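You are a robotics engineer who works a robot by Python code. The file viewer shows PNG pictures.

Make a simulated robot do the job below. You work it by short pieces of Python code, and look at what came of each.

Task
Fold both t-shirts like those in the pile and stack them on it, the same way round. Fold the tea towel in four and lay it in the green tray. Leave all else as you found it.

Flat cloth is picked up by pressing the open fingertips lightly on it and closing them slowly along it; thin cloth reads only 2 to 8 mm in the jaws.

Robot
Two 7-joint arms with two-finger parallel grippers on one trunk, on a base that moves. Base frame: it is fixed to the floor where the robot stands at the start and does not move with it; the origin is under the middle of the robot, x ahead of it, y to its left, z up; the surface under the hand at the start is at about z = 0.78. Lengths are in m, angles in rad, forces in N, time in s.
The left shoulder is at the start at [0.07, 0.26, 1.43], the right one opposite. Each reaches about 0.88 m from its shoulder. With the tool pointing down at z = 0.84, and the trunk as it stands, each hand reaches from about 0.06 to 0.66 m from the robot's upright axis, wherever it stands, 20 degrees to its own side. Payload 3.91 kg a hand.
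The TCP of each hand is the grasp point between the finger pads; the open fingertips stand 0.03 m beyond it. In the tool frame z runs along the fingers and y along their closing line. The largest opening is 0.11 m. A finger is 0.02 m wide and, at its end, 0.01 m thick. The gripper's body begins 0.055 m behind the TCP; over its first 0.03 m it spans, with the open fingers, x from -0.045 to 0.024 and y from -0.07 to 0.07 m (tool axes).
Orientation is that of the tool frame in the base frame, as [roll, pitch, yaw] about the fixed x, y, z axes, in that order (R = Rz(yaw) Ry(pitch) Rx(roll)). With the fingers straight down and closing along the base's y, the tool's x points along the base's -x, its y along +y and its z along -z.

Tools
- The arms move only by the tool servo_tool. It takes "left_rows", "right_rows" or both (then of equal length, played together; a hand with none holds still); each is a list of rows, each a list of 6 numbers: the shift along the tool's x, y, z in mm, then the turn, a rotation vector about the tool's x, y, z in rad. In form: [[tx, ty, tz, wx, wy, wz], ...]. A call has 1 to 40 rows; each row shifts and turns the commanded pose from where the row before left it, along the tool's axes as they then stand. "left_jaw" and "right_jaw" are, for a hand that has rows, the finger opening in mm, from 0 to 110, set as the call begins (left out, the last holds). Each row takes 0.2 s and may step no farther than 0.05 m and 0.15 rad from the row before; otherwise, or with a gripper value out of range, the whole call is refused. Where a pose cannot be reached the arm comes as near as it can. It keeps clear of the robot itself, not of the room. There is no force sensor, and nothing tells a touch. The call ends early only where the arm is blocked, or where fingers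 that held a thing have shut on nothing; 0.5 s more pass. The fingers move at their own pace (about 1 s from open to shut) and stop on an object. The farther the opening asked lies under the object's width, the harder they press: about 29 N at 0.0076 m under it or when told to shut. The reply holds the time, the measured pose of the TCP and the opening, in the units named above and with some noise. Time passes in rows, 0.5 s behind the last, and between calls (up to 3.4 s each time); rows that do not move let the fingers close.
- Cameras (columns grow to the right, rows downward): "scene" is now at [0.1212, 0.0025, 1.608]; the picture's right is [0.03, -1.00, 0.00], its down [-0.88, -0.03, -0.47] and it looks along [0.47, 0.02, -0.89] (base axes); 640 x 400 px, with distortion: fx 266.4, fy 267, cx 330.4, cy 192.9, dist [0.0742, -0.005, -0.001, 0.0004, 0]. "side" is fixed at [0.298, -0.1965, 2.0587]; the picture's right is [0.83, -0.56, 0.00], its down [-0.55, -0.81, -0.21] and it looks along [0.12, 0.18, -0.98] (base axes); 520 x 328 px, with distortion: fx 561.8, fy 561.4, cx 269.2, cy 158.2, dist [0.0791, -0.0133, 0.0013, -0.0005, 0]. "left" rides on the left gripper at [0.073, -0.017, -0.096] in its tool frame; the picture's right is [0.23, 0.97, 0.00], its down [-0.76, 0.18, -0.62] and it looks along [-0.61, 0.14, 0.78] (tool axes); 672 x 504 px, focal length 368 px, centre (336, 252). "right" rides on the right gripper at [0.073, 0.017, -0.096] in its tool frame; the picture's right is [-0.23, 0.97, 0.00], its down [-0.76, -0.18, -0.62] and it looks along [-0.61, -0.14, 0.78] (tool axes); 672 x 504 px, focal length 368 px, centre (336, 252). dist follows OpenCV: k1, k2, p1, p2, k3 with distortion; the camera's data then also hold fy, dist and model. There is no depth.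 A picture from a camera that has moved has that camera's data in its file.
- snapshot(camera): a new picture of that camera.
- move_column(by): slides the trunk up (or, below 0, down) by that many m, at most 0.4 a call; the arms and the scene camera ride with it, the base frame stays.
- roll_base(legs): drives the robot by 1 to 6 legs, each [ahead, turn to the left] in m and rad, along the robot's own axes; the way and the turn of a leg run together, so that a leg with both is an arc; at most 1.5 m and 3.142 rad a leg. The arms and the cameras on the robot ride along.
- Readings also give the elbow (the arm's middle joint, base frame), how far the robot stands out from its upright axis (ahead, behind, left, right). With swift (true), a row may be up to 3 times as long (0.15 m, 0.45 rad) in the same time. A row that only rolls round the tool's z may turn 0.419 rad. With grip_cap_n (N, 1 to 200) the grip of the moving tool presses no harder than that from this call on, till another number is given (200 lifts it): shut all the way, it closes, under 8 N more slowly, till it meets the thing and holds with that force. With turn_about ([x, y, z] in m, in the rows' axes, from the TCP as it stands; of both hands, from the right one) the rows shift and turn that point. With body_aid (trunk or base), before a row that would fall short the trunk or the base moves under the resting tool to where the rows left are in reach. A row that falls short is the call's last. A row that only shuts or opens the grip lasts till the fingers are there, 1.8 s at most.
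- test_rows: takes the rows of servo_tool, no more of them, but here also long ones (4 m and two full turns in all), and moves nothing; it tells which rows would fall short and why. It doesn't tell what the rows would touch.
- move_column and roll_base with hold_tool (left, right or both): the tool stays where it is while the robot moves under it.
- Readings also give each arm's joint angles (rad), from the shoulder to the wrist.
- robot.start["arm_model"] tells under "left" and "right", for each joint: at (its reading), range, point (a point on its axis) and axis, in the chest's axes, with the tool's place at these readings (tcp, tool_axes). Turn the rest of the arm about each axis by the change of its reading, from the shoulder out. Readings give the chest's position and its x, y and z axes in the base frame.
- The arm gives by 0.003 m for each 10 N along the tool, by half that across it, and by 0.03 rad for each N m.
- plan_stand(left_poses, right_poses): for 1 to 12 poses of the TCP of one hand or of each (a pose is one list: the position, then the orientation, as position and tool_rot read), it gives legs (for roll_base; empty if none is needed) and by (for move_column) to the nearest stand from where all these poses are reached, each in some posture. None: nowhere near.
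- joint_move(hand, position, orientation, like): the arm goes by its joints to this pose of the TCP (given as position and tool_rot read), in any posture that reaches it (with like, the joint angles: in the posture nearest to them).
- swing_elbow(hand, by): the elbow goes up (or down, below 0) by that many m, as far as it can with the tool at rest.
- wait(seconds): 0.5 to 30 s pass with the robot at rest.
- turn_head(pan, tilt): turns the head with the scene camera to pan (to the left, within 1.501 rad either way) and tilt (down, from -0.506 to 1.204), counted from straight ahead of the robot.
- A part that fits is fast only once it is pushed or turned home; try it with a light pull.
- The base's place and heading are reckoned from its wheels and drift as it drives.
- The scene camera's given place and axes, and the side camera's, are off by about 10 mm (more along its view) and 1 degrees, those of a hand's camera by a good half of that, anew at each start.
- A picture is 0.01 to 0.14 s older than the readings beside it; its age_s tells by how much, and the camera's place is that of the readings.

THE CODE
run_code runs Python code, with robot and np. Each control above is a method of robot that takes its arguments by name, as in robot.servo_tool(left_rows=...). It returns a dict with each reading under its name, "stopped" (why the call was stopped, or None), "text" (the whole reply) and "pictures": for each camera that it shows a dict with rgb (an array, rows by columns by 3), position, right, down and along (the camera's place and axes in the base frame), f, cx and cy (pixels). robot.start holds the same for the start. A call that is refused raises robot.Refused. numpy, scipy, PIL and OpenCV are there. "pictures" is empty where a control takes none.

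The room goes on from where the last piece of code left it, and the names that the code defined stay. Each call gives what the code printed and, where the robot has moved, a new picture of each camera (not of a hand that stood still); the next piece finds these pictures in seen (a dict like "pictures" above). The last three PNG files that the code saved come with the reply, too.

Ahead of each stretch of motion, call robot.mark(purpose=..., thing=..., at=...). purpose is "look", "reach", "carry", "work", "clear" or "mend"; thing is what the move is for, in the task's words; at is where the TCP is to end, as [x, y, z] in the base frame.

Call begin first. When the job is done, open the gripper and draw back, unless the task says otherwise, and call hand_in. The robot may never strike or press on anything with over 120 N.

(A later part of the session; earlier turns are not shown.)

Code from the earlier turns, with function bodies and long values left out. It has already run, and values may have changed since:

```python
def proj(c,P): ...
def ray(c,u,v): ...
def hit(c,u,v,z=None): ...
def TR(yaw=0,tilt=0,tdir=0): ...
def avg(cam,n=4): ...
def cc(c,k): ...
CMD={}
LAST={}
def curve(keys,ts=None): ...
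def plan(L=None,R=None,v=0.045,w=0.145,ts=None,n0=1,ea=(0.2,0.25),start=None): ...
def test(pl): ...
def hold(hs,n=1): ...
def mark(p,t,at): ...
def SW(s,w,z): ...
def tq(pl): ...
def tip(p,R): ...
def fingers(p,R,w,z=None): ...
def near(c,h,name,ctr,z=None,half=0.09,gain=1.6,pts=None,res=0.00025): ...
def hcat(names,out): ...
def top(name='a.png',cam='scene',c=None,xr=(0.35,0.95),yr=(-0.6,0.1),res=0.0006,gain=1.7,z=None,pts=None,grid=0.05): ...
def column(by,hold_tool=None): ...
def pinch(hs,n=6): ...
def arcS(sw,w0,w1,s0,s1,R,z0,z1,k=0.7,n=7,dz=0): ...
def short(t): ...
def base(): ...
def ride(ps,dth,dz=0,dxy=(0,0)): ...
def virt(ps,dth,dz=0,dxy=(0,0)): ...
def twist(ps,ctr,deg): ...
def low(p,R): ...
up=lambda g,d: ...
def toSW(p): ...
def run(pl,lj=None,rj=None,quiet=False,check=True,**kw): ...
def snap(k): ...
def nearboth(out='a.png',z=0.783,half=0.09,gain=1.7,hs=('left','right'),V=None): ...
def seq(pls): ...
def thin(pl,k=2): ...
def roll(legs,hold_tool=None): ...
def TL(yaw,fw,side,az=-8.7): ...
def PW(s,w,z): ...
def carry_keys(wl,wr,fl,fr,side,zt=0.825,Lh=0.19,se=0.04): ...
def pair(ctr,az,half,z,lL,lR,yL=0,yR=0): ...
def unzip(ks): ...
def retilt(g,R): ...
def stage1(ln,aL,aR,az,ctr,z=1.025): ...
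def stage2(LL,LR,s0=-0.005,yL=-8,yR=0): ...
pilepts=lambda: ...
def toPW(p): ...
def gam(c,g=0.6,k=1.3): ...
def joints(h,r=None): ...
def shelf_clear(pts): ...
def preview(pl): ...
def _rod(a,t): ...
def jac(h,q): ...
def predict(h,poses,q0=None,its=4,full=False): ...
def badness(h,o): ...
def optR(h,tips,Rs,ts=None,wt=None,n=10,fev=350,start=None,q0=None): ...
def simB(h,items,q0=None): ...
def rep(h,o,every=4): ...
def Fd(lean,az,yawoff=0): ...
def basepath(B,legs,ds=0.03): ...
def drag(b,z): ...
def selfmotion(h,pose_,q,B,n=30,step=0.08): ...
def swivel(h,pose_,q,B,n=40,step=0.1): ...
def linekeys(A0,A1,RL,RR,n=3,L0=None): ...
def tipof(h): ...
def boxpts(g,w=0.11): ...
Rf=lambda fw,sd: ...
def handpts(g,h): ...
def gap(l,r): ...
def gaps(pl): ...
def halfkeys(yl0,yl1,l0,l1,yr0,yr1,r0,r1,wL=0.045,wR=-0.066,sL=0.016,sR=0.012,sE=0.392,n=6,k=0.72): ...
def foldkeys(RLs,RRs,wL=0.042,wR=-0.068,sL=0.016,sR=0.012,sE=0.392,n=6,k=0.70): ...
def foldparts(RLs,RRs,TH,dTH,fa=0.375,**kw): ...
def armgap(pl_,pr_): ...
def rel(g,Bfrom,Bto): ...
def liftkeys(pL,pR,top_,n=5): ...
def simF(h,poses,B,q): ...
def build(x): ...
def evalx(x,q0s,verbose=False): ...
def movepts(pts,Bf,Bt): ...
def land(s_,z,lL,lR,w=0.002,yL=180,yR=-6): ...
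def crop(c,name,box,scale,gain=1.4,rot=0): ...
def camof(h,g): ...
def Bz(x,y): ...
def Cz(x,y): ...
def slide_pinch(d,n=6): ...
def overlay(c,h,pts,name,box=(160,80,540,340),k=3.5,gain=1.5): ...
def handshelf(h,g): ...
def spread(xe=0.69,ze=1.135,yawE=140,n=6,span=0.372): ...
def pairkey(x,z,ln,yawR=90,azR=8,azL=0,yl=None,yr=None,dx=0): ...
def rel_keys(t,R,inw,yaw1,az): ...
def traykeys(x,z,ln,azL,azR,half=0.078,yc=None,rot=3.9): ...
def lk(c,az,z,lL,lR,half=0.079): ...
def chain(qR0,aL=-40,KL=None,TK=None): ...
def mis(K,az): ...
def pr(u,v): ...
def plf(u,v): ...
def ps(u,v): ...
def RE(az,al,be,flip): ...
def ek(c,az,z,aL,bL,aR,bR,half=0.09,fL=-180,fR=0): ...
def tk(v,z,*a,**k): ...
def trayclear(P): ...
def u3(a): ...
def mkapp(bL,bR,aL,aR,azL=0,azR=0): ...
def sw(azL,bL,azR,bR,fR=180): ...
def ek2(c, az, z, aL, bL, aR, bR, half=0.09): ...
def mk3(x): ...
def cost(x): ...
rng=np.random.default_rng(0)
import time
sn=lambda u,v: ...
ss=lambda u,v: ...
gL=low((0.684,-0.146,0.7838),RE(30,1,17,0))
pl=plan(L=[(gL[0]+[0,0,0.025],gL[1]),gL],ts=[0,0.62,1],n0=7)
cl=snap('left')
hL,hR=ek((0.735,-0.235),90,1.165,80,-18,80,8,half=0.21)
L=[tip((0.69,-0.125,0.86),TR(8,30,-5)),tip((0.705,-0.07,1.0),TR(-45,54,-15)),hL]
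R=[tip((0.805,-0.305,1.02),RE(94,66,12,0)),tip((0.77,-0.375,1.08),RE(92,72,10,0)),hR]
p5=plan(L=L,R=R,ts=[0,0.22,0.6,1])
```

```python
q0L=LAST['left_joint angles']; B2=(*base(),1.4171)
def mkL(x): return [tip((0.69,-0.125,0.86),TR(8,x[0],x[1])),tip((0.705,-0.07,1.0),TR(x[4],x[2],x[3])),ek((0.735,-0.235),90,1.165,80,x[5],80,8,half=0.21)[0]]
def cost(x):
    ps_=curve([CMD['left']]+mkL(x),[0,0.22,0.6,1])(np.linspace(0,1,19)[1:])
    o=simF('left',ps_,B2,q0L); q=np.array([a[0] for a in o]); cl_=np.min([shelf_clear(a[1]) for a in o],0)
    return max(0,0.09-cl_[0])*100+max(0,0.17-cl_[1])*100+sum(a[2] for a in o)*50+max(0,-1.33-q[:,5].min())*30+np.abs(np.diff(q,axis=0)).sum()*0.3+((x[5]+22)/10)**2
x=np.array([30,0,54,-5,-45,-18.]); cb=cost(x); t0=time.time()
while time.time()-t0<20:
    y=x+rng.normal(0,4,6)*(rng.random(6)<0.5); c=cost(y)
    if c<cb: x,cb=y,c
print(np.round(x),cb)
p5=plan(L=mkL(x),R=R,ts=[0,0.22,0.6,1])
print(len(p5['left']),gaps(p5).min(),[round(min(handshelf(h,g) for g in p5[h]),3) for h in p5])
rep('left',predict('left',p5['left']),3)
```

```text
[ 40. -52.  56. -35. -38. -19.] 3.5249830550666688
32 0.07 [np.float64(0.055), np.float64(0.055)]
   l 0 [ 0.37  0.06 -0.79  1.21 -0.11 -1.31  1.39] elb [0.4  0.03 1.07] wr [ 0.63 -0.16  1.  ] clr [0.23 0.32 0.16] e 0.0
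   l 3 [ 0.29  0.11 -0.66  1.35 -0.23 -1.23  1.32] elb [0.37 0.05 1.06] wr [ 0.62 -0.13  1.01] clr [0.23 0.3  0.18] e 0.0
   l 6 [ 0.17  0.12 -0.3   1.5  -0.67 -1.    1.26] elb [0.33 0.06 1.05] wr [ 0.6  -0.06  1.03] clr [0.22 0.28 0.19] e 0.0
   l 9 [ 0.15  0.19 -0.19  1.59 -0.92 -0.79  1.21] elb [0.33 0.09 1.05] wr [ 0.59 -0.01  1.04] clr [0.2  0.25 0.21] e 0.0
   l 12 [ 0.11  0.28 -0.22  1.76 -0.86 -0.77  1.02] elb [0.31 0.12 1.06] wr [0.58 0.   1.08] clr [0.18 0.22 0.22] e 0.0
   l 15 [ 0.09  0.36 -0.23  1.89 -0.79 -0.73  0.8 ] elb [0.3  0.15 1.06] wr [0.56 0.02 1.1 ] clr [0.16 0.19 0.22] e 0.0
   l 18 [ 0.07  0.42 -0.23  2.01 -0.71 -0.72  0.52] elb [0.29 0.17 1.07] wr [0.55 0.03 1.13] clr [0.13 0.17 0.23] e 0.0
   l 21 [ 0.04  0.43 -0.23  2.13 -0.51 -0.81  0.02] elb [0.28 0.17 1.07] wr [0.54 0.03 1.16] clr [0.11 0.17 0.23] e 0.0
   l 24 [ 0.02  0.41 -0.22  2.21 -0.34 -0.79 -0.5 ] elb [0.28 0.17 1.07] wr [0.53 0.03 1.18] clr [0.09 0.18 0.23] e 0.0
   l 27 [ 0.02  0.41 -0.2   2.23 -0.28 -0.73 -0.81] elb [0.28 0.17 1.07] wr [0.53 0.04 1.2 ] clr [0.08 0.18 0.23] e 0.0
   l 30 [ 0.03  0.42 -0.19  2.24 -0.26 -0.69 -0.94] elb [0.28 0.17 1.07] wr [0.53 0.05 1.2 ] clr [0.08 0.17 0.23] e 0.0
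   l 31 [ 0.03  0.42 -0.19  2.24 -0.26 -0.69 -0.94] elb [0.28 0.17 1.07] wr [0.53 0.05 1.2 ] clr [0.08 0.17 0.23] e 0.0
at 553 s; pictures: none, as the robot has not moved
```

```python
mark('mend','tea towel',p5['left'][-1][0])
r=run(p5)
```

```text
t 559.8 stopped None base [0.1756, -0.2394, 0.012] chest z 1.4172
  left [ 0.7062 -0.0153  1.1697] w 0.0027 err [-0.8  0.  -0.2] [-0.002  0.002  0.002] elbow [0.2809, 0.18, 1.073] q [ 0.03  0.44 -0.21  2.24 -0.23 -0.69 -0.94]
  right [ 0.705  -0.4492  1.1705] w 0.0024 err [-0.7 -0.   0.3] [ 0.002 -0.001  0.004] elbow [0.323, -0.671, 1.089] q [ 0.15  0.54 -0.72  2.29  0.65 -0.83 -1.4 ]
at 560 s; pictures: scene, right, left, side
```

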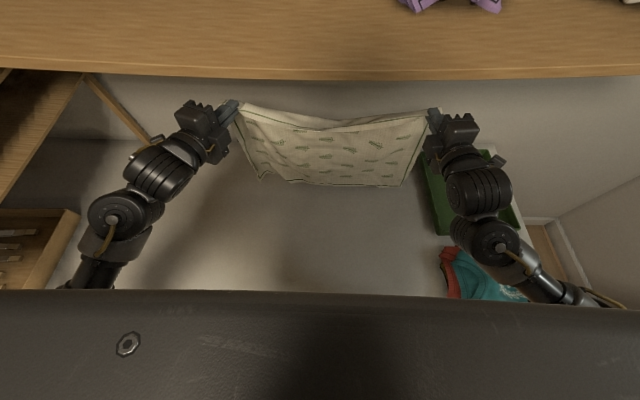

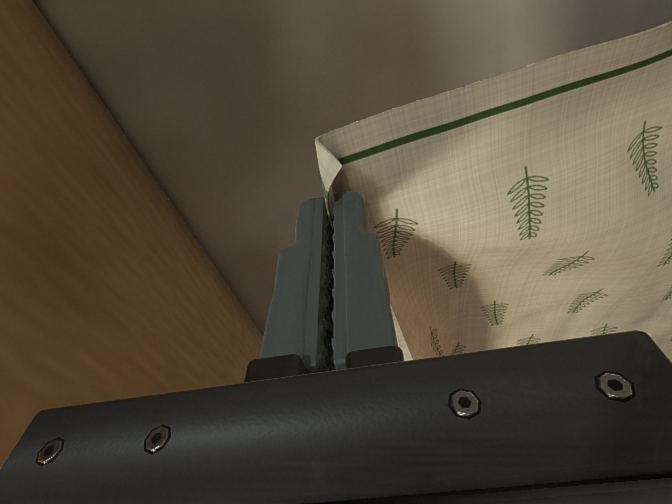

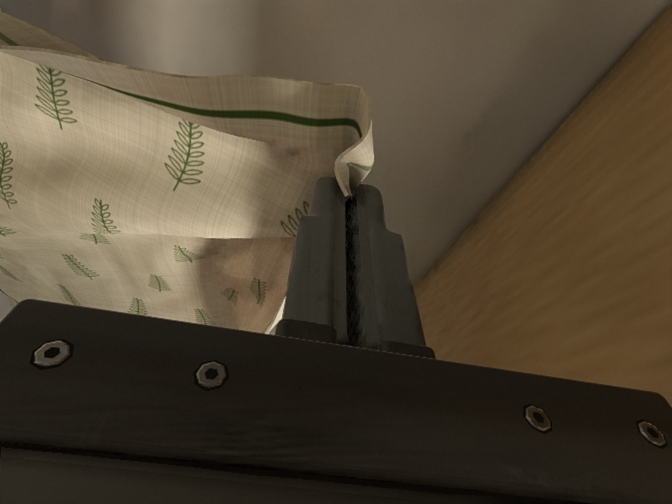

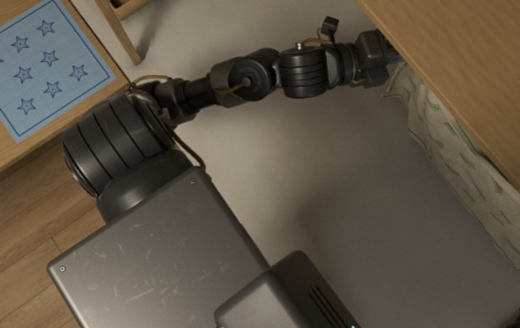

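```python
cn=avg('scene',3); CN=cc(cn,'scene')
crop(cn,'a.png',(210,85,460,205),5,gain=1.9)
def onx(c,u,v,x):
    d=ray(c,u,v); return c['position']+d*(x-c['position'][0])/d[0]
for h in CMD: print(h,tipof(h),proj(CN,tipof(h)))
```

```text
left [ 0.735 -0.025  1.165] [236.2192 104.7336]
right [ 0.735 -0.445  1.165] [429.6196 112.5006]
at 561 s; pictures: a.png
```

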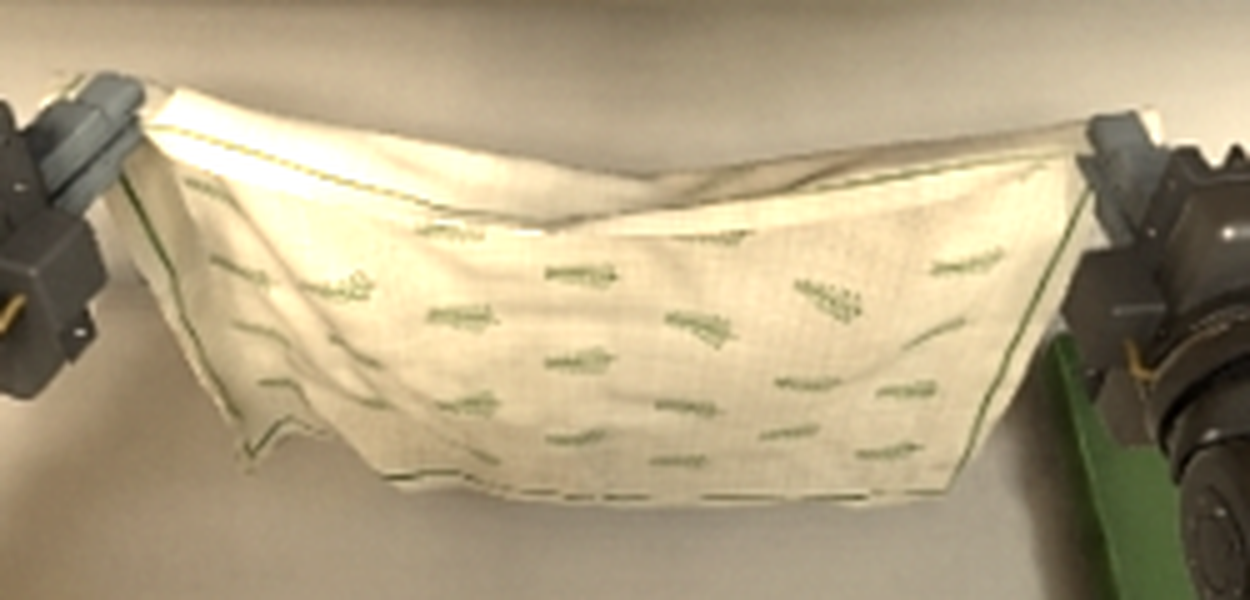

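```python
sn=lambda u,v:(210+u/5,85+v/5)
for p_ in [(250,462),(300,425),(385,478),(560,500),(945,495)]: print(np.round(hit(CN,*sn(*p_),0.79),3))
print('sag',onx(CN,*sn(550,228),0.735))
hL,hR=ek((0.735,-0.235),90,1.17,80,-19,80,8,half=0.22)
pl=plan(L=[hL],R=[hR],n0=3)
mark('work','tea towel',hL[0])
r=run(pl)
cn=avg('scene',3); CN=cc(cn,'scene')
crop(cn,'a.png',(210,85,460,205),5,gain=1.9)
```

```text
[0.781 0.013 0.79 ]
[ 0.813 -0.017  0.79 ]
[ 0.772 -0.082  0.79 ]
[ 0.761 -0.206  0.79 ]
[ 0.777 -0.474  0.79 ]
sag [ 0.735  -0.2058  1.0959]
t 562.4 stopped None base [0.1756, -0.2394, 0.012] chest z 1.4166
  left [ 0.7062 -0.0061  1.175 ] w 0.0026 err [-0.9 -0.9  0.1] [-0.003 -0.     0.004] elbow [0.283, 0.194, 1.079] q [ 0.04  0.48 -0.2   2.25 -0.26 -0.69 -0.89]
  right [ 0.705  -0.4584  1.1758] w 0.0024 err [-0.7  0.8  0.6] [ 0.004 -0.001  0.005] elbow [0.326, -0.686, 1.098] q [ 0.17  0.58 -0.72  2.3   0.64 -0.84 -1.35]
at 563 s; pictures: scene, right, left, side, a.png
```

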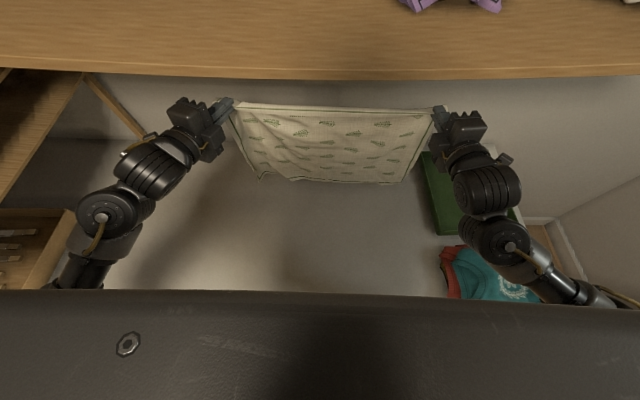

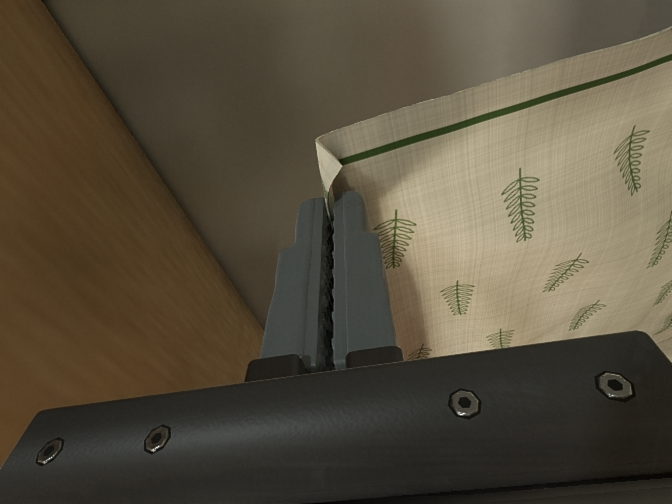

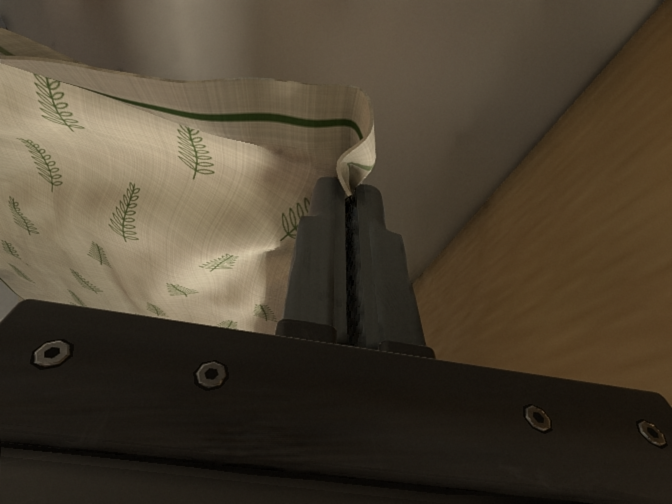

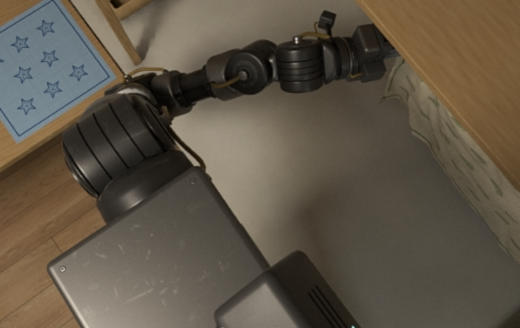

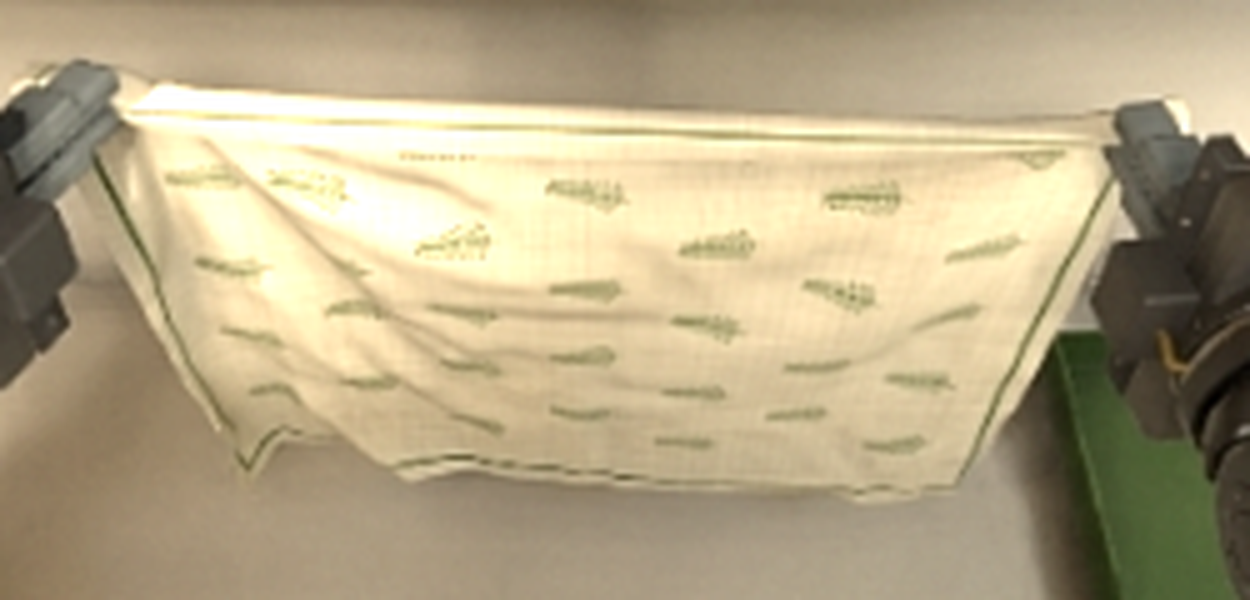

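```python
HS=0.2195
def sk(x,z,al,bL=-19,bR=8,yc=-0.235,az=90): return ek((x,yc),az,z,al,bL,al,bR,half=HS)
K=[sk(0.665,1.14,72),sk(0.58,1.065,58),sk(0.515,0.975,46)]
p6=plan(L=[k[0] for k in K],R=[k[1] for k in K],v=0.035)
print(len(p6['left']))
for h in p6: rep(h,predict(h,p6[h]),3)
print(tq(p6))
```

```text
11
   l 0 [ 0.02  0.49 -0.2   2.27 -0.26 -0.7  -0.87] elb [0.28 0.2  1.08] wr [0.52 0.06 1.21] clr [0.08 0.15 0.24] e 0.0
   l 3 [-0.17  0.58 -0.2   2.44 -0.28 -0.82 -0.75] elb [0.21 0.23 1.1 ] wr [0.45 0.06 1.2 ] clr [0.13 0.14 0.26] e 0.0
   l 6 [-0.39  0.6  -0.21  2.47 -0.28 -0.84 -0.73] elb [0.15 0.23 1.11] wr [0.4  0.06 1.17] clr [0.2  0.17 0.27] e 0.0
   l 9 [-0.52  0.58 -0.23  2.38 -0.27 -0.79 -0.77] elb [0.11 0.22 1.12] wr [0.37 0.06 1.12] clr [0.25 0.19 0.28] e 0.0
   l 10 [-0.53  0.58 -0.23  2.37 -0.27 -0.79 -0.77] elb [0.11 0.22 1.12] wr [0.37 0.06 1.12] clr [0.25 0.19 0.28] e 0.0
   r 0 [ 0.15  0.57 -0.72  2.32  0.66 -0.86 -1.38] elb [ 0.32 -0.68  1.09] wr [ 0.51 -0.49  1.21] clr [0.1  0.84 0.25] e 0.0
   r 3 [-0.25  0.17 -0.15  2.45  0.   -0.97 -1.38] elb [ 0.19 -0.56  1.05] wr [ 0.45 -0.48  1.2 ] clr [0.15 0.84 0.21] e 0.011
   r 6 [-0.47  0.17 -0.15  2.45  0.   -0.98 -1.38] elb [ 0.11 -0.56  1.07] wr [ 0.4  -0.48  1.16] clr [0.22 0.84 0.23] e 0.018
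   r 9 [-0.61  0.18 -0.16  2.42  0.   -0.97 -1.37] elb [ 0.06 -0.56  1.09] wr [ 0.36 -0.49  1.13] clr [0.27 0.84 0.25] e 0.0
   r 10 [-0.61  0.18 -0.16  2.41  0.   -0.96 -1.36] elb [ 0.06 -0.56  1.09] wr [ 0.36 -0.49  1.13] clr [0.27 0.84 0.25] e 0.0
every row is in reach
at 564 s; pictures: scene, side
```

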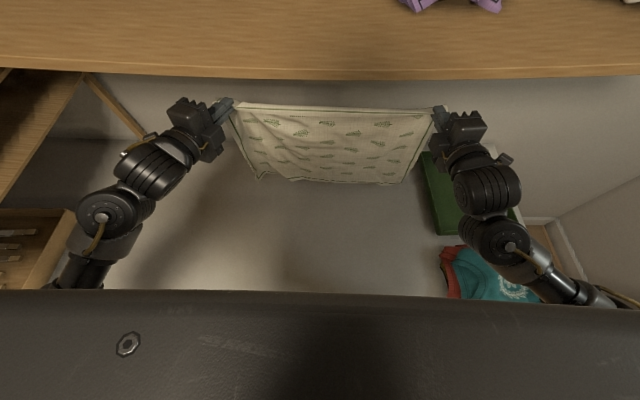

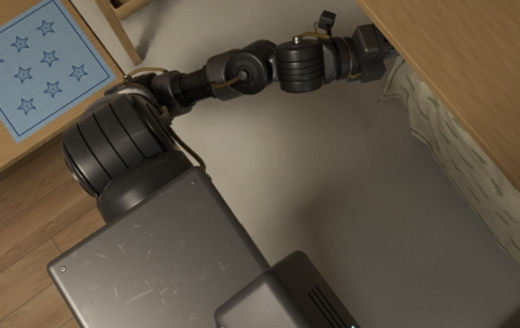

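```python
K=[sk(0.675,1.13,66,bR=10),sk(0.595,1.045,48,bR=12),sk(0.52,0.965,35,bR=14)]
p6=plan(L=[k[0] for k in K],R=[k[1] for k in K],v=0.035)
print(len(p6['left']),[round(min(handshelf(h,g) for g in p6[h]),3) for h in p6])
ok=True
for h in p6:
    o=predict(h,p6[h]); rep(h,o,3); ok&=max(a[2] for a in o)<0.004 and min(a[0][5] for a in o)>-1.38
if ok:
    mark('work','tea towel',p6['left'][-1][0]); r=run(p6)
    top('a.png','scene',xr=(0.5,0.85),yr=(-0.55,0.08),res=0.0005,gain=1.9,c=avg('scene',3))
    top('b.png','side',xr=(0.5,0.85),yr=(-0.55,0.08),res=0.0005,gain=1.9,c=avg('side',3))
```

```text
12 [np.float64(0.05), np.float64(0.051)]
   l 0 [ 0.03  0.5  -0.2   2.26 -0.27 -0.7  -0.86] elb [0.28 0.2  1.08] wr [0.53 0.06 1.21] clr [0.07 0.15 0.24] e 0.0
   l 3 [-0.01  0.67 -0.27  2.4  -0.42 -0.89 -0.5 ] elb [0.27 0.25 1.11] wr [0.48 0.06 1.21] clr [0.1  0.1  0.27] e 0.001
   l 6 [-0.06  0.81 -0.41  2.43 -0.53 -0.96 -0.2 ] elb [0.25 0.29 1.14] wr [0.44 0.06 1.19] clr [0.15 0.07 0.3 ] e 0.001
   l 9 [-0.19  0.82 -0.46  2.38 -0.53 -0.94 -0.17] elb [0.22 0.29 1.15] wr [0.41 0.06 1.15] clr [0.2  0.09 0.31] e 0.0
   l 11 [-0.22  0.82 -0.47  2.37 -0.53 -0.93 -0.17] elb [0.21 0.29 1.15] wr [0.4  0.06 1.14] clr [0.21 0.09 0.3 ] e 0.0
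   r 0 [ 0.16  0.58 -0.72  2.31  0.64 -0.87 -1.36] elb [ 0.32 -0.69  1.1 ] wr [ 0.52 -0.49  1.21] clr [0.09 0.84 0.26] e 0.0
   r 3 [ 0.09  0.65 -0.75  2.45  0.64 -1.1  -1.3 ] elb [ 0.3  -0.71  1.11] wr [ 0.47 -0.49  1.22] clr [0.12 0.84 0.27] e 0.001
   r 6 [ 0.12  0.86 -1.02  2.47  0.58 -1.18 -0.95] elb [ 0.3  -0.76  1.15] wr [ 0.44 -0.5   1.19] clr [0.17 0.84 0.31] e 0.0
   r 9 [ 0.21  0.98 -1.31  2.42  0.43 -1.12 -0.58] elb [ 0.31 -0.79  1.19] wr [ 0.4  -0.51  1.15] clr [0.22 0.84 0.3 ] e 0.0
   r 11 [ 0.23  1.   -1.36  2.4   0.37 -1.1  -0.49] elb [ 0.31 -0.8   1.19] wr [ 0.4  -0.51  1.14] clr [0.23 0.84 0.3 ] e 0.0
t 566.7 stopped None base [0.1756, -0.2394, 0.012] chest z 1.4174
  left [ 0.503  -0.006   0.9877] w 0.0026 err [-0.7 -0.3 -0.5] [-0.002 -0.005  0.001] elbow [0.204, 0.288, 1.148] q [-0.23  0.81 -0.47  2.36 -0.51 -0.93 -0.2 ]
  right [ 0.5033 -0.4617  0.9891] w 0.0024 err [-0.   0.1  0.3] [ 0.002 -0.004  0.004] elbow [0.307, -0.797, 1.194] q [ 0.22  1.   -1.35  2.4   0.39 -1.09 -0.51]
at 567 s; pictures: scene, right, left, side, a.png, b.png
```

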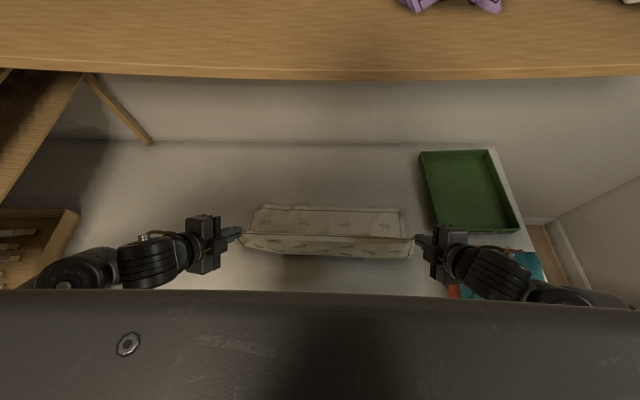

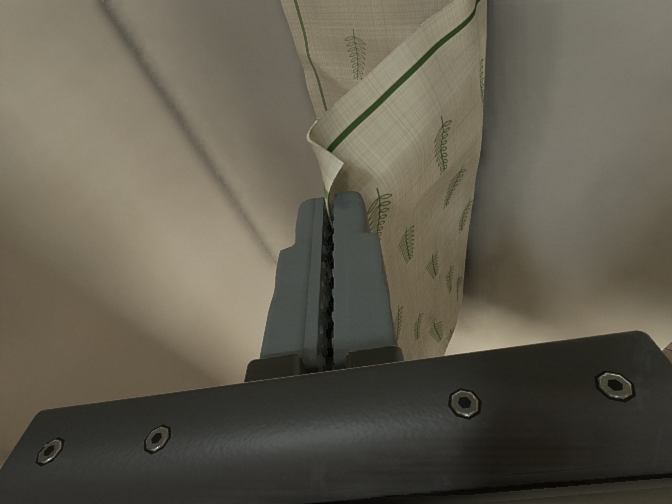

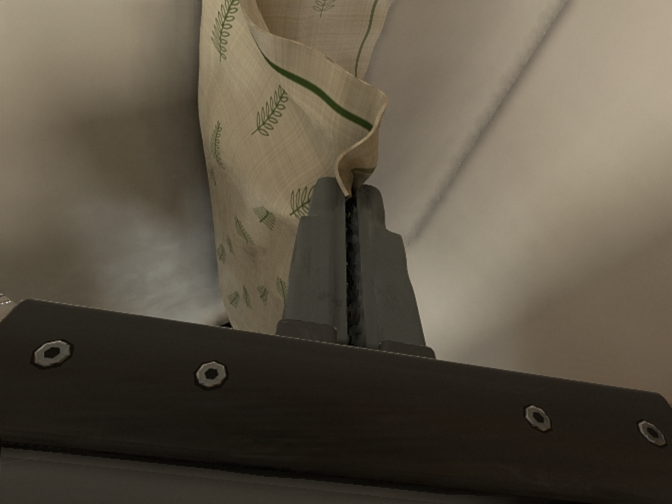

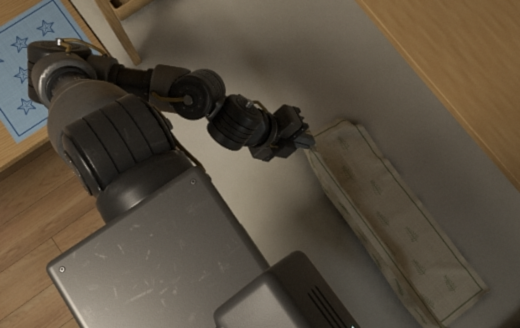

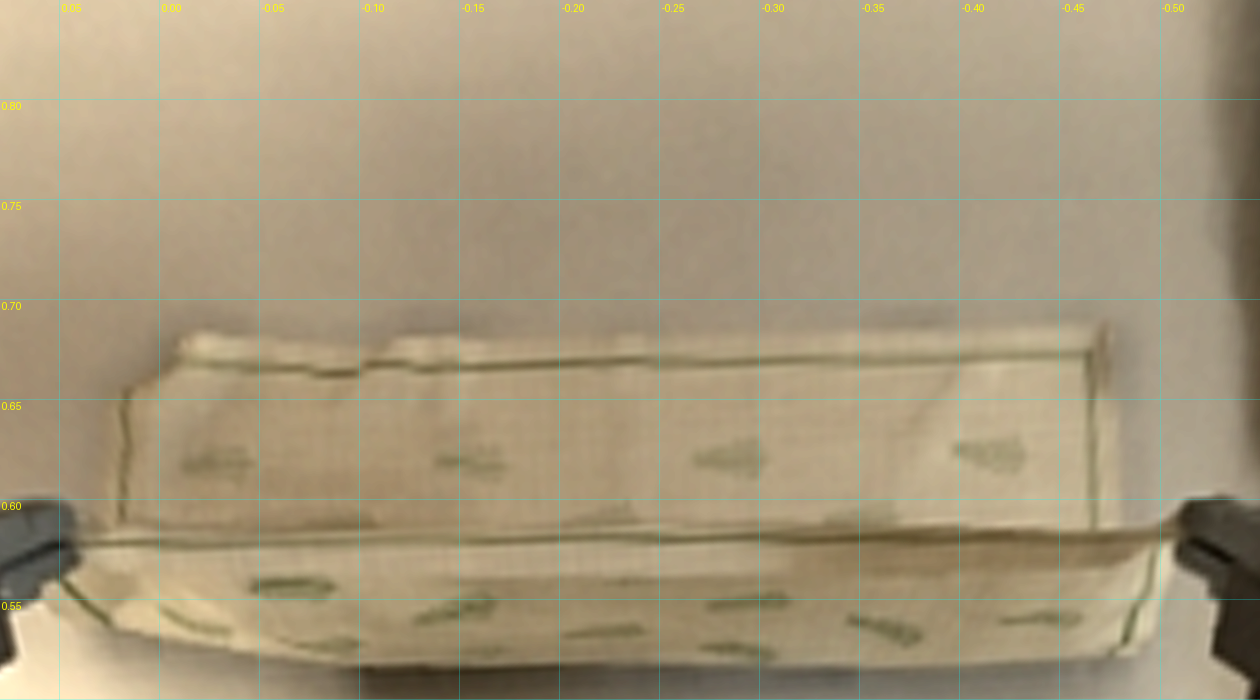

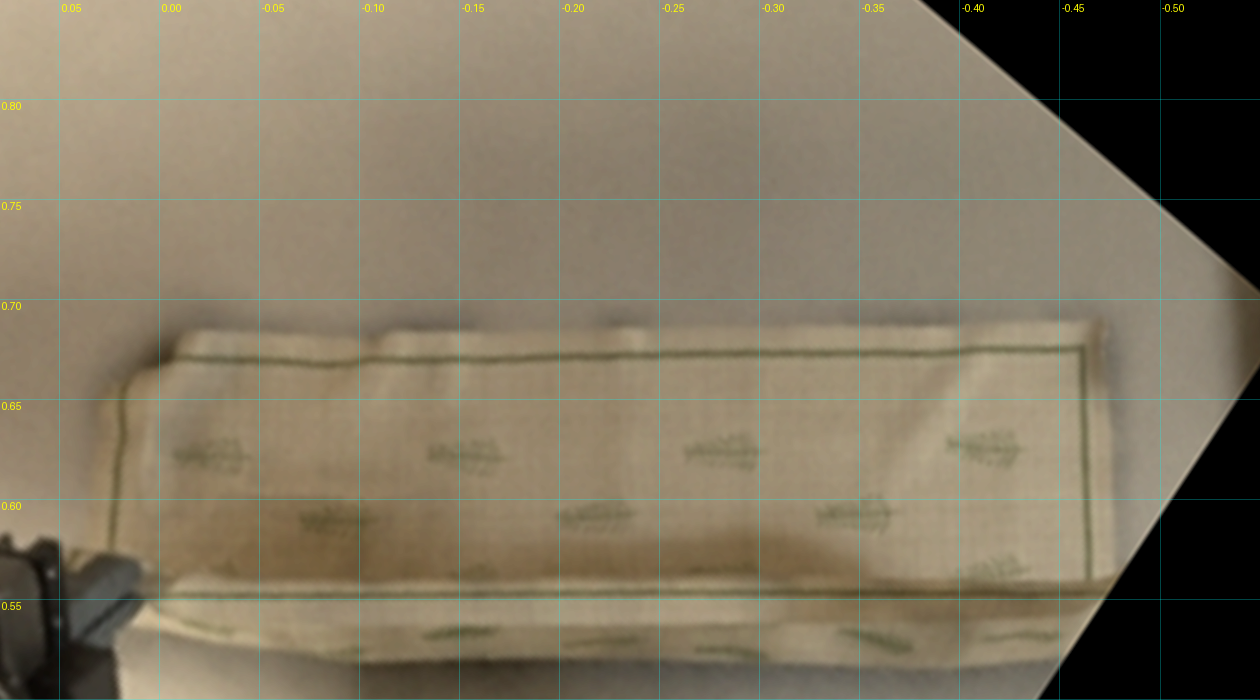

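```python
K=[sk(0.58,0.945,36,-17,12,yc=-0.232),sk(0.636,0.885,28,-15,10,yc=-0.228),sk(0.661,0.825,18,-14,8,yc=-0.226),sk(0.664,0.80,14,-14,8,yc=-0.226)]
p7=plan(L=[k[0] for k in K],R=[k[1] for k in K],v=0.032)
print(len(p7['left']),np.round(np.min([trayclear(handpts(g,'right')) for g in p7['right']],0),3))
ok=True
for h in p7:
    o=predict(h,p7[h]); rep(h,o,3); ok&=max(a[2] for a in o)<0.004 and min(a[0][5] for a in o)>-1.38 and min(shelf_clear(a[1])[1] for a in o)>0.05
print(ok)
```

```text
10 [0.071 0.045 0.218]
   l 0 [-0.19  0.81 -0.48  2.35 -0.54 -0.93 -0.16] elb [0.22 0.29 1.15] wr [0.41 0.06 1.13] clr [0.21 0.09 0.3 ] e 0.001
   l 3 [ 0.05  0.73 -0.55  2.1  -0.69 -0.89 -0.08] elb [0.28 0.26 1.13] wr [0.49 0.05 1.1 ] clr [0.17 0.08 0.27] e 0.0
   l 6 [ 0.26  0.59 -0.61  1.69 -0.88 -0.79 -0.03] elb [0.35 0.22 1.11] wr [0.57 0.05 1.05] clr [0.17 0.13 0.21] e 0.001
   l 9 [ 0.36  0.5  -0.64  1.38 -0.94 -0.72 -0.08] elb [0.38 0.19 1.11] wr [0.61 0.05 1.01] clr [0.19 0.16 0.17] e 0.0
   r 0 [ 0.28  1.   -1.38  2.38  0.32 -1.1  -0.42] elb [ 0.32 -0.8   1.2 ] wr [ 0.41 -0.51  1.14] clr [0.22 0.84 0.3 ] e 0.0
   r 3 [ 0.63  0.91 -1.47  2.14 -0.25 -1.03  0.19] elb [ 0.4  -0.77  1.21] wr [ 0.48 -0.49  1.11] clr [0.17 0.84 0.27] e 0.001
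   r 6 [ 0.74  0.72 -1.44  1.74 -0.64 -0.79  0.46] elb [ 0.46 -0.72  1.19] wr [ 0.57 -0.48  1.05] clr [0.14 0.84 0.22] e 0.001
   r 9 [ 0.75  0.59 -1.44  1.45 -0.74 -0.61  0.46] elb [ 0.48 -0.68  1.18] wr [ 0.61 -0.48  1.01] clr [0.14 0.84 0.18] e 0.0
True
at 567 s; pictures: none, as the robot has not moved
```

```python
mark('work','tea towel',p7['left'][-1][0]); r=run(p7)
top('a.png','scene',xr=(0.44,0.76),yr=(-0.55,0.08),res=0.0005,gain=1.9,c=avg('scene',3))
near(snap('left'),'left','a1.png',(0.66,0.0),z=0.785,gain=1.9,half=0.07,res=0.00022)
near(snap('right'),'right','a2.png',(0.66,-0.45),z=0.785,gain=1.9,half=0.07,res=0.00022)
hcat(['a1.png','a2.png'],'b.png')
```

```text
t 569.6 stopped None base [0.1756, -0.2394, 0.012] chest z 1.4179
  left [0.6565 0.0008 0.8276] w 0.0026 err [-0.5  0.  -0.6] [-0.002  0.    -0.003] elbow [0.384, 0.189, 1.107] q [ 0.36  0.5  -0.64  1.38 -0.94 -0.71 -0.09]
  right [ 0.6571 -0.4496  0.8292] w 0.0026 err [0.3 0.1 0.4] [ 0.001  0.001 -0.001] elbow [0.472, -0.68, 1.173] q [ 0.72  0.59 -1.39  1.45 -0.76 -0.63  0.43]
at 570 s; pictures: scene, right, left, side, a.png, b.png
```

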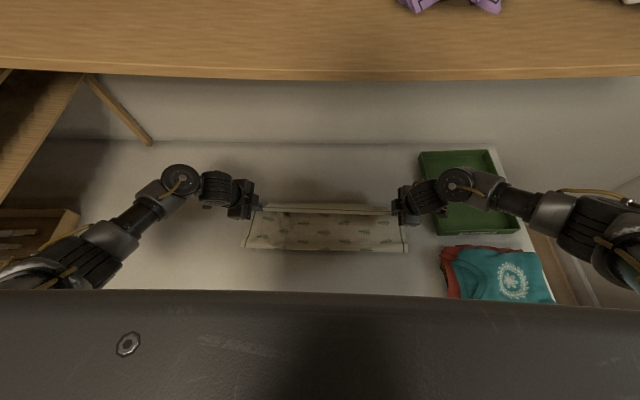

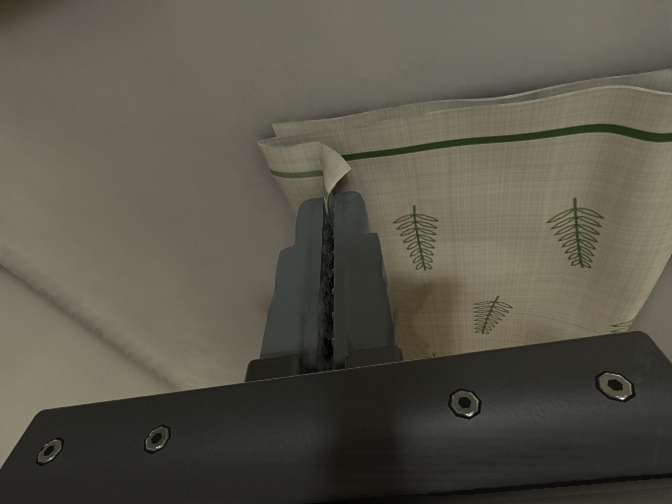

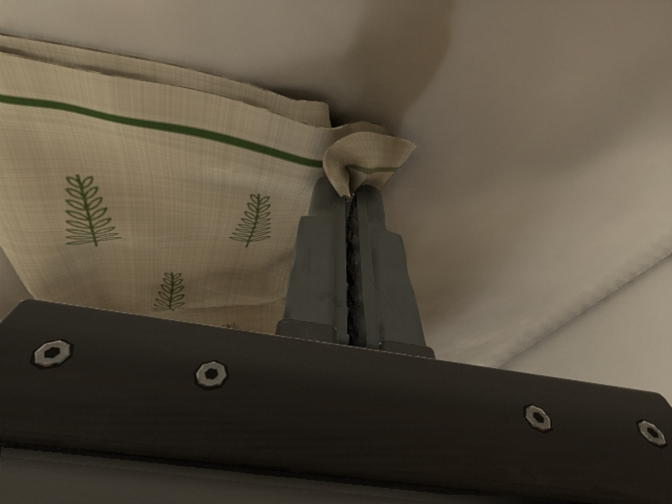

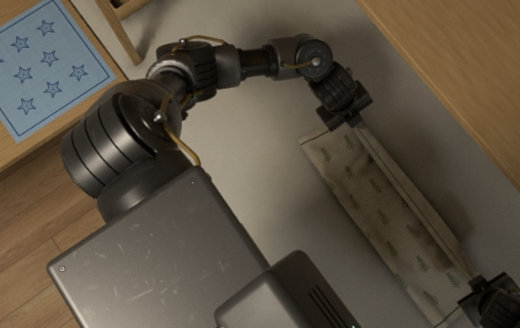

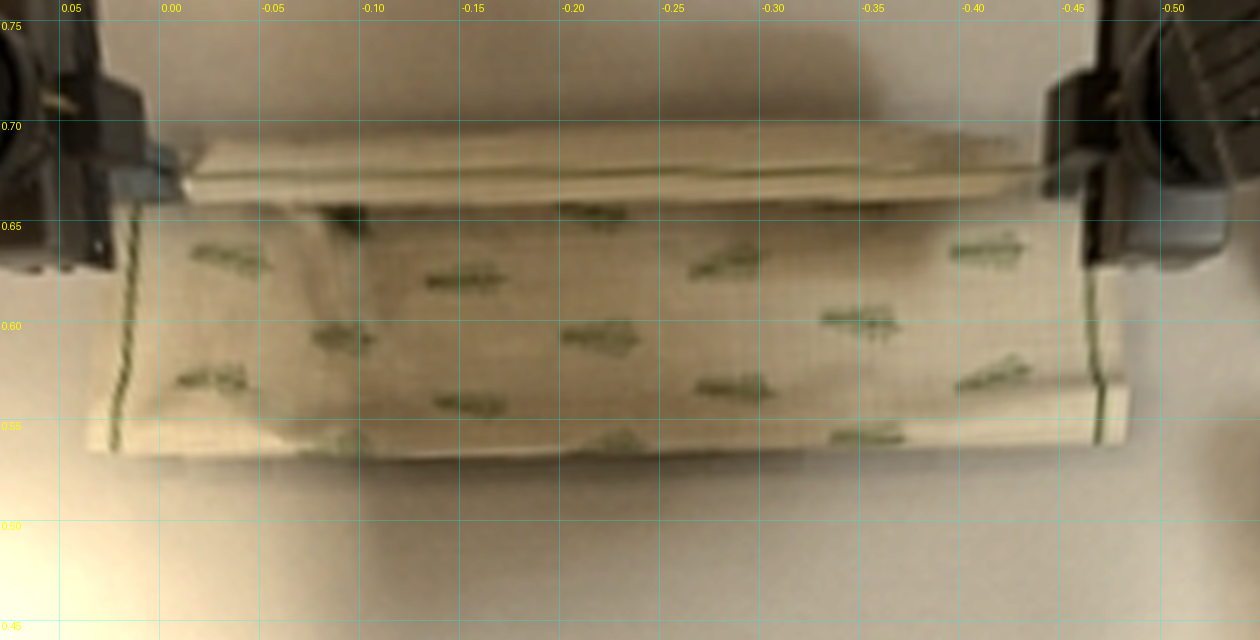

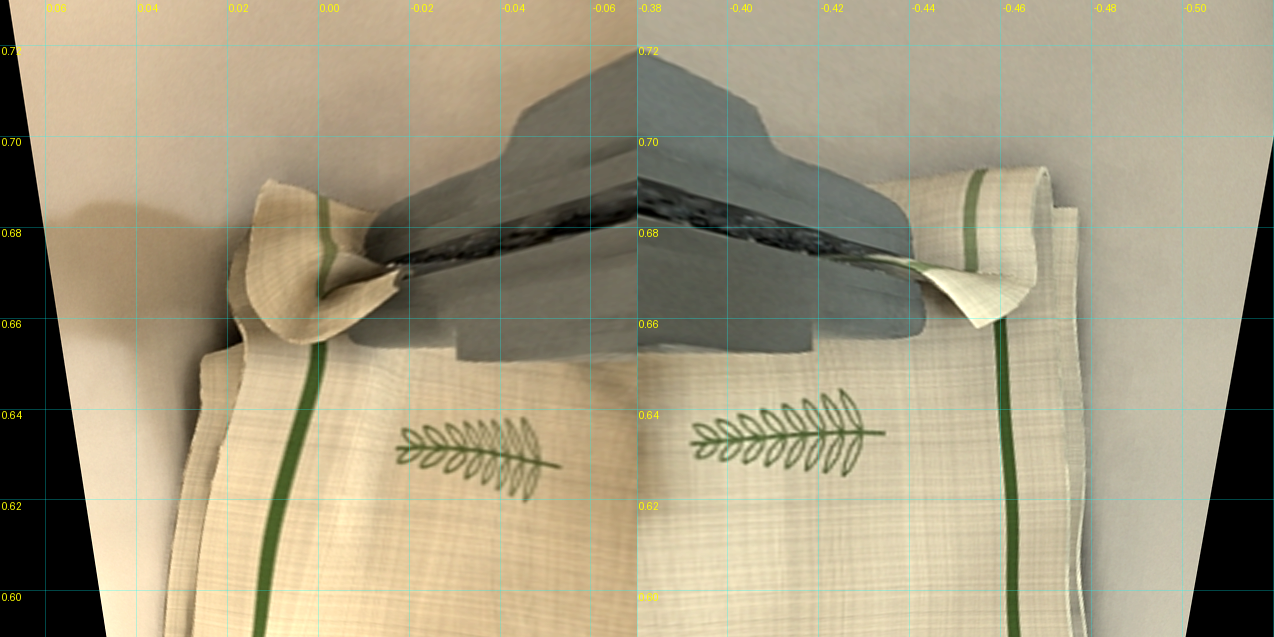

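```python
Ka=[sk(0.655,0.865,24,-15,10,yc=-0.226),sk(0.595,0.94,34,-17,12,yc=-0.226),sk(0.53,0.955,35,-18,14,yc=-0.226),sk(0.482,0.925,30,-19,15,yc=-0.226)]
pa=plan(L=[k[0] for k in Ka],R=[k[1] for k in Ka],v=0.04)
st={h:pa[h][-1] for h in pa}
Kb=[sk(0.54,0.928,32,-18,13,yc=-0.226),sk(0.603,0.893,26,-16,11,yc=-0.226),sk(0.645,0.835,16,-14,8,yc=-0.224),sk(0.657,0.802,10,-14,8,yc=-0.224)]
pb=plan(L=[k[0] for k in Kb],R=[k[1] for k in Kb],v=0.034,start=st)
pl=seq([pa,pb]); print(len(pl['left']),np.round(np.min([trayclear(handpts(g,'right')) for g in pl['right']],0),3))
ok=True
for h in pl:
    o=predict(h,pl[h]); rep(h,o,3); ok&=max(a[2] for a in o)<0.004 and min(a[0][5] for a in o)>-1.38 and min(shelf_clear(a[1])[1] for a in o)>0.05
print(ok)
if ok:
    mark('work','tea towel',pl['left'][-1][0]); r=run(pl)
    top('a.png','scene',xr=(0.44,0.76),yr=(-0.55,0.08),res=0.0005,gain=1.9,c=avg('scene',3))
    near(snap('left'),'left','a1.png',(0.66,0.0),z=0.785,gain=1.9,half=0.07,res=0.00022)
    near(snap('right'),'right','a2.png',(0.66,-0.45),z=0.785,gain=1.9,half=0.07,res=0.00022)
    hcat(['a1.png','a2.png'],'b.png')
```

```text
20 [0.077 0.046 0.218]
   l 0 [ 0.35  0.51 -0.63  1.43 -0.94 -0.73 -0.07] elb [0.38 0.19 1.11] wr [0.61 0.05 1.02] clr [0.19 0.15 0.18] e 0.0
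   l 3 [ 0.17  0.68 -0.56  1.93 -0.86 -0.83  0.02] elb [0.32 0.25 1.12] wr [0.53 0.05 1.09] clr [0.15 0.1  0.26] e 0.0
   l 6 [-0.18  0.8  -0.47  2.3  -0.56 -0.91 -0.16] elb [0.22 0.29 1.14] wr [0.42 0.06 1.13] clr [0.2  0.09 0.29] e 0.0
   l 9 [-0.35  0.8  -0.45  2.3  -0.47 -0.87 -0.27] elb [0.17 0.29 1.15] wr [0.38 0.07 1.11] clr [0.25 0.12 0.27] e 0.0
   l 12 [-0.13  0.78 -0.5   2.21 -0.62 -0.88 -0.12] elb [0.23 0.28 1.14] wr [0.43 0.06 1.11] clr [0.2  0.09 0.27] e 0.0
   l 15 [ 0.2   0.66 -0.6   1.86 -0.93 -0.81  0.09] elb [0.33 0.24 1.12] wr [0.54 0.05 1.07] clr [0.15 0.1  0.24] e 0.0
   l 18 [ 0.39  0.51 -0.66  1.4  -1.05 -0.71  0.03] elb [0.39 0.19 1.11] wr [0.61 0.05 1.02] clr [0.18 0.15 0.18] e 0.002
   l 19 [ 0.41  0.5  -0.66  1.35 -1.05 -0.7   0.01] elb [0.4  0.19 1.11] wr [0.62 0.05 1.01] clr [0.18 0.16 0.18] e 0.0
   r 0 [ 0.72  0.61 -1.38  1.5  -0.75 -0.65  0.43] elb [ 0.47 -0.69  1.18] wr [ 0.61 -0.48  1.02] clr [0.14 0.84 0.18] e 0.0
   r 3 [ 0.68  0.82 -1.39  1.98 -0.57 -0.92  0.41] elb [ 0.43 -0.75  1.2 ] wr [ 0.53 -0.49  1.1 ] clr [0.14 0.84 0.26] e 0.0
   r 6 [ 0.33  0.97 -1.39  2.33  0.22 -1.1  -0.32] elb [ 0.33 -0.79  1.19] wr [ 0.42 -0.5   1.13] clr [0.22 0.84 0.29] e 0.0
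   r 9 [ 0.17  0.97 -1.4   2.33  0.37 -1.05 -0.46] elb [ 0.3  -0.79  1.18] wr [ 0.38 -0.5   1.11] clr [0.27 0.84 0.27] e 0.0
   r 12 [ 0.44  0.95 -1.44  2.25 -0.01 -1.08 -0.06] elb [ 0.36 -0.78  1.2 ] wr [ 0.43 -0.49  1.11] clr [0.22 0.84 0.28] e 0.0
   r 15 [ 0.72  0.78 -1.45  1.91 -0.67 -0.86  0.53] elb [ 0.44 -0.74  1.2 ] wr [ 0.53 -0.48  1.08] clr [0.14 0.84 0.24] e 0.0
   r 18 [ 0.78  0.59 -1.44  1.47 -0.84 -0.59  0.53] elb [ 0.48 -0.68  1.18] wr [ 0.61 -0.47  1.02] clr [0.13 0.84 0.19] e 0.0
   r 19 [ 0.78  0.57 -1.44  1.43 -0.84 -0.57  0.52] elb [ 0.49 -0.67  1.18] wr [ 0.62 -0.47  1.02] clr [0.13 0.84 0.18] e 0.0
True
t 574.2 stopped None base [0.1756, -0.2394, 0.012] chest z 1.4169
  left [0.6516 0.0027 0.8312] w 0.0026 err [-0.3 -0.1  0.5] [-0.002  0.002 -0.004] elbow [0.399, 0.188, 1.113] q [ 0.41  0.49 -0.65  1.35 -1.06 -0.7   0.01]
  right [ 0.6514 -0.4476  0.8321] w 0.0026 err [-0.4  0.1  0.8] [ 0.001 -0.005 -0.   ] elbow [0.481, -0.674, 1.176] q [ 0.75  0.58 -1.38  1.44 -0.86 -0.59  0.5 ]
at 574 s; pictures: scene, right, left, side, a.png, b.png
```

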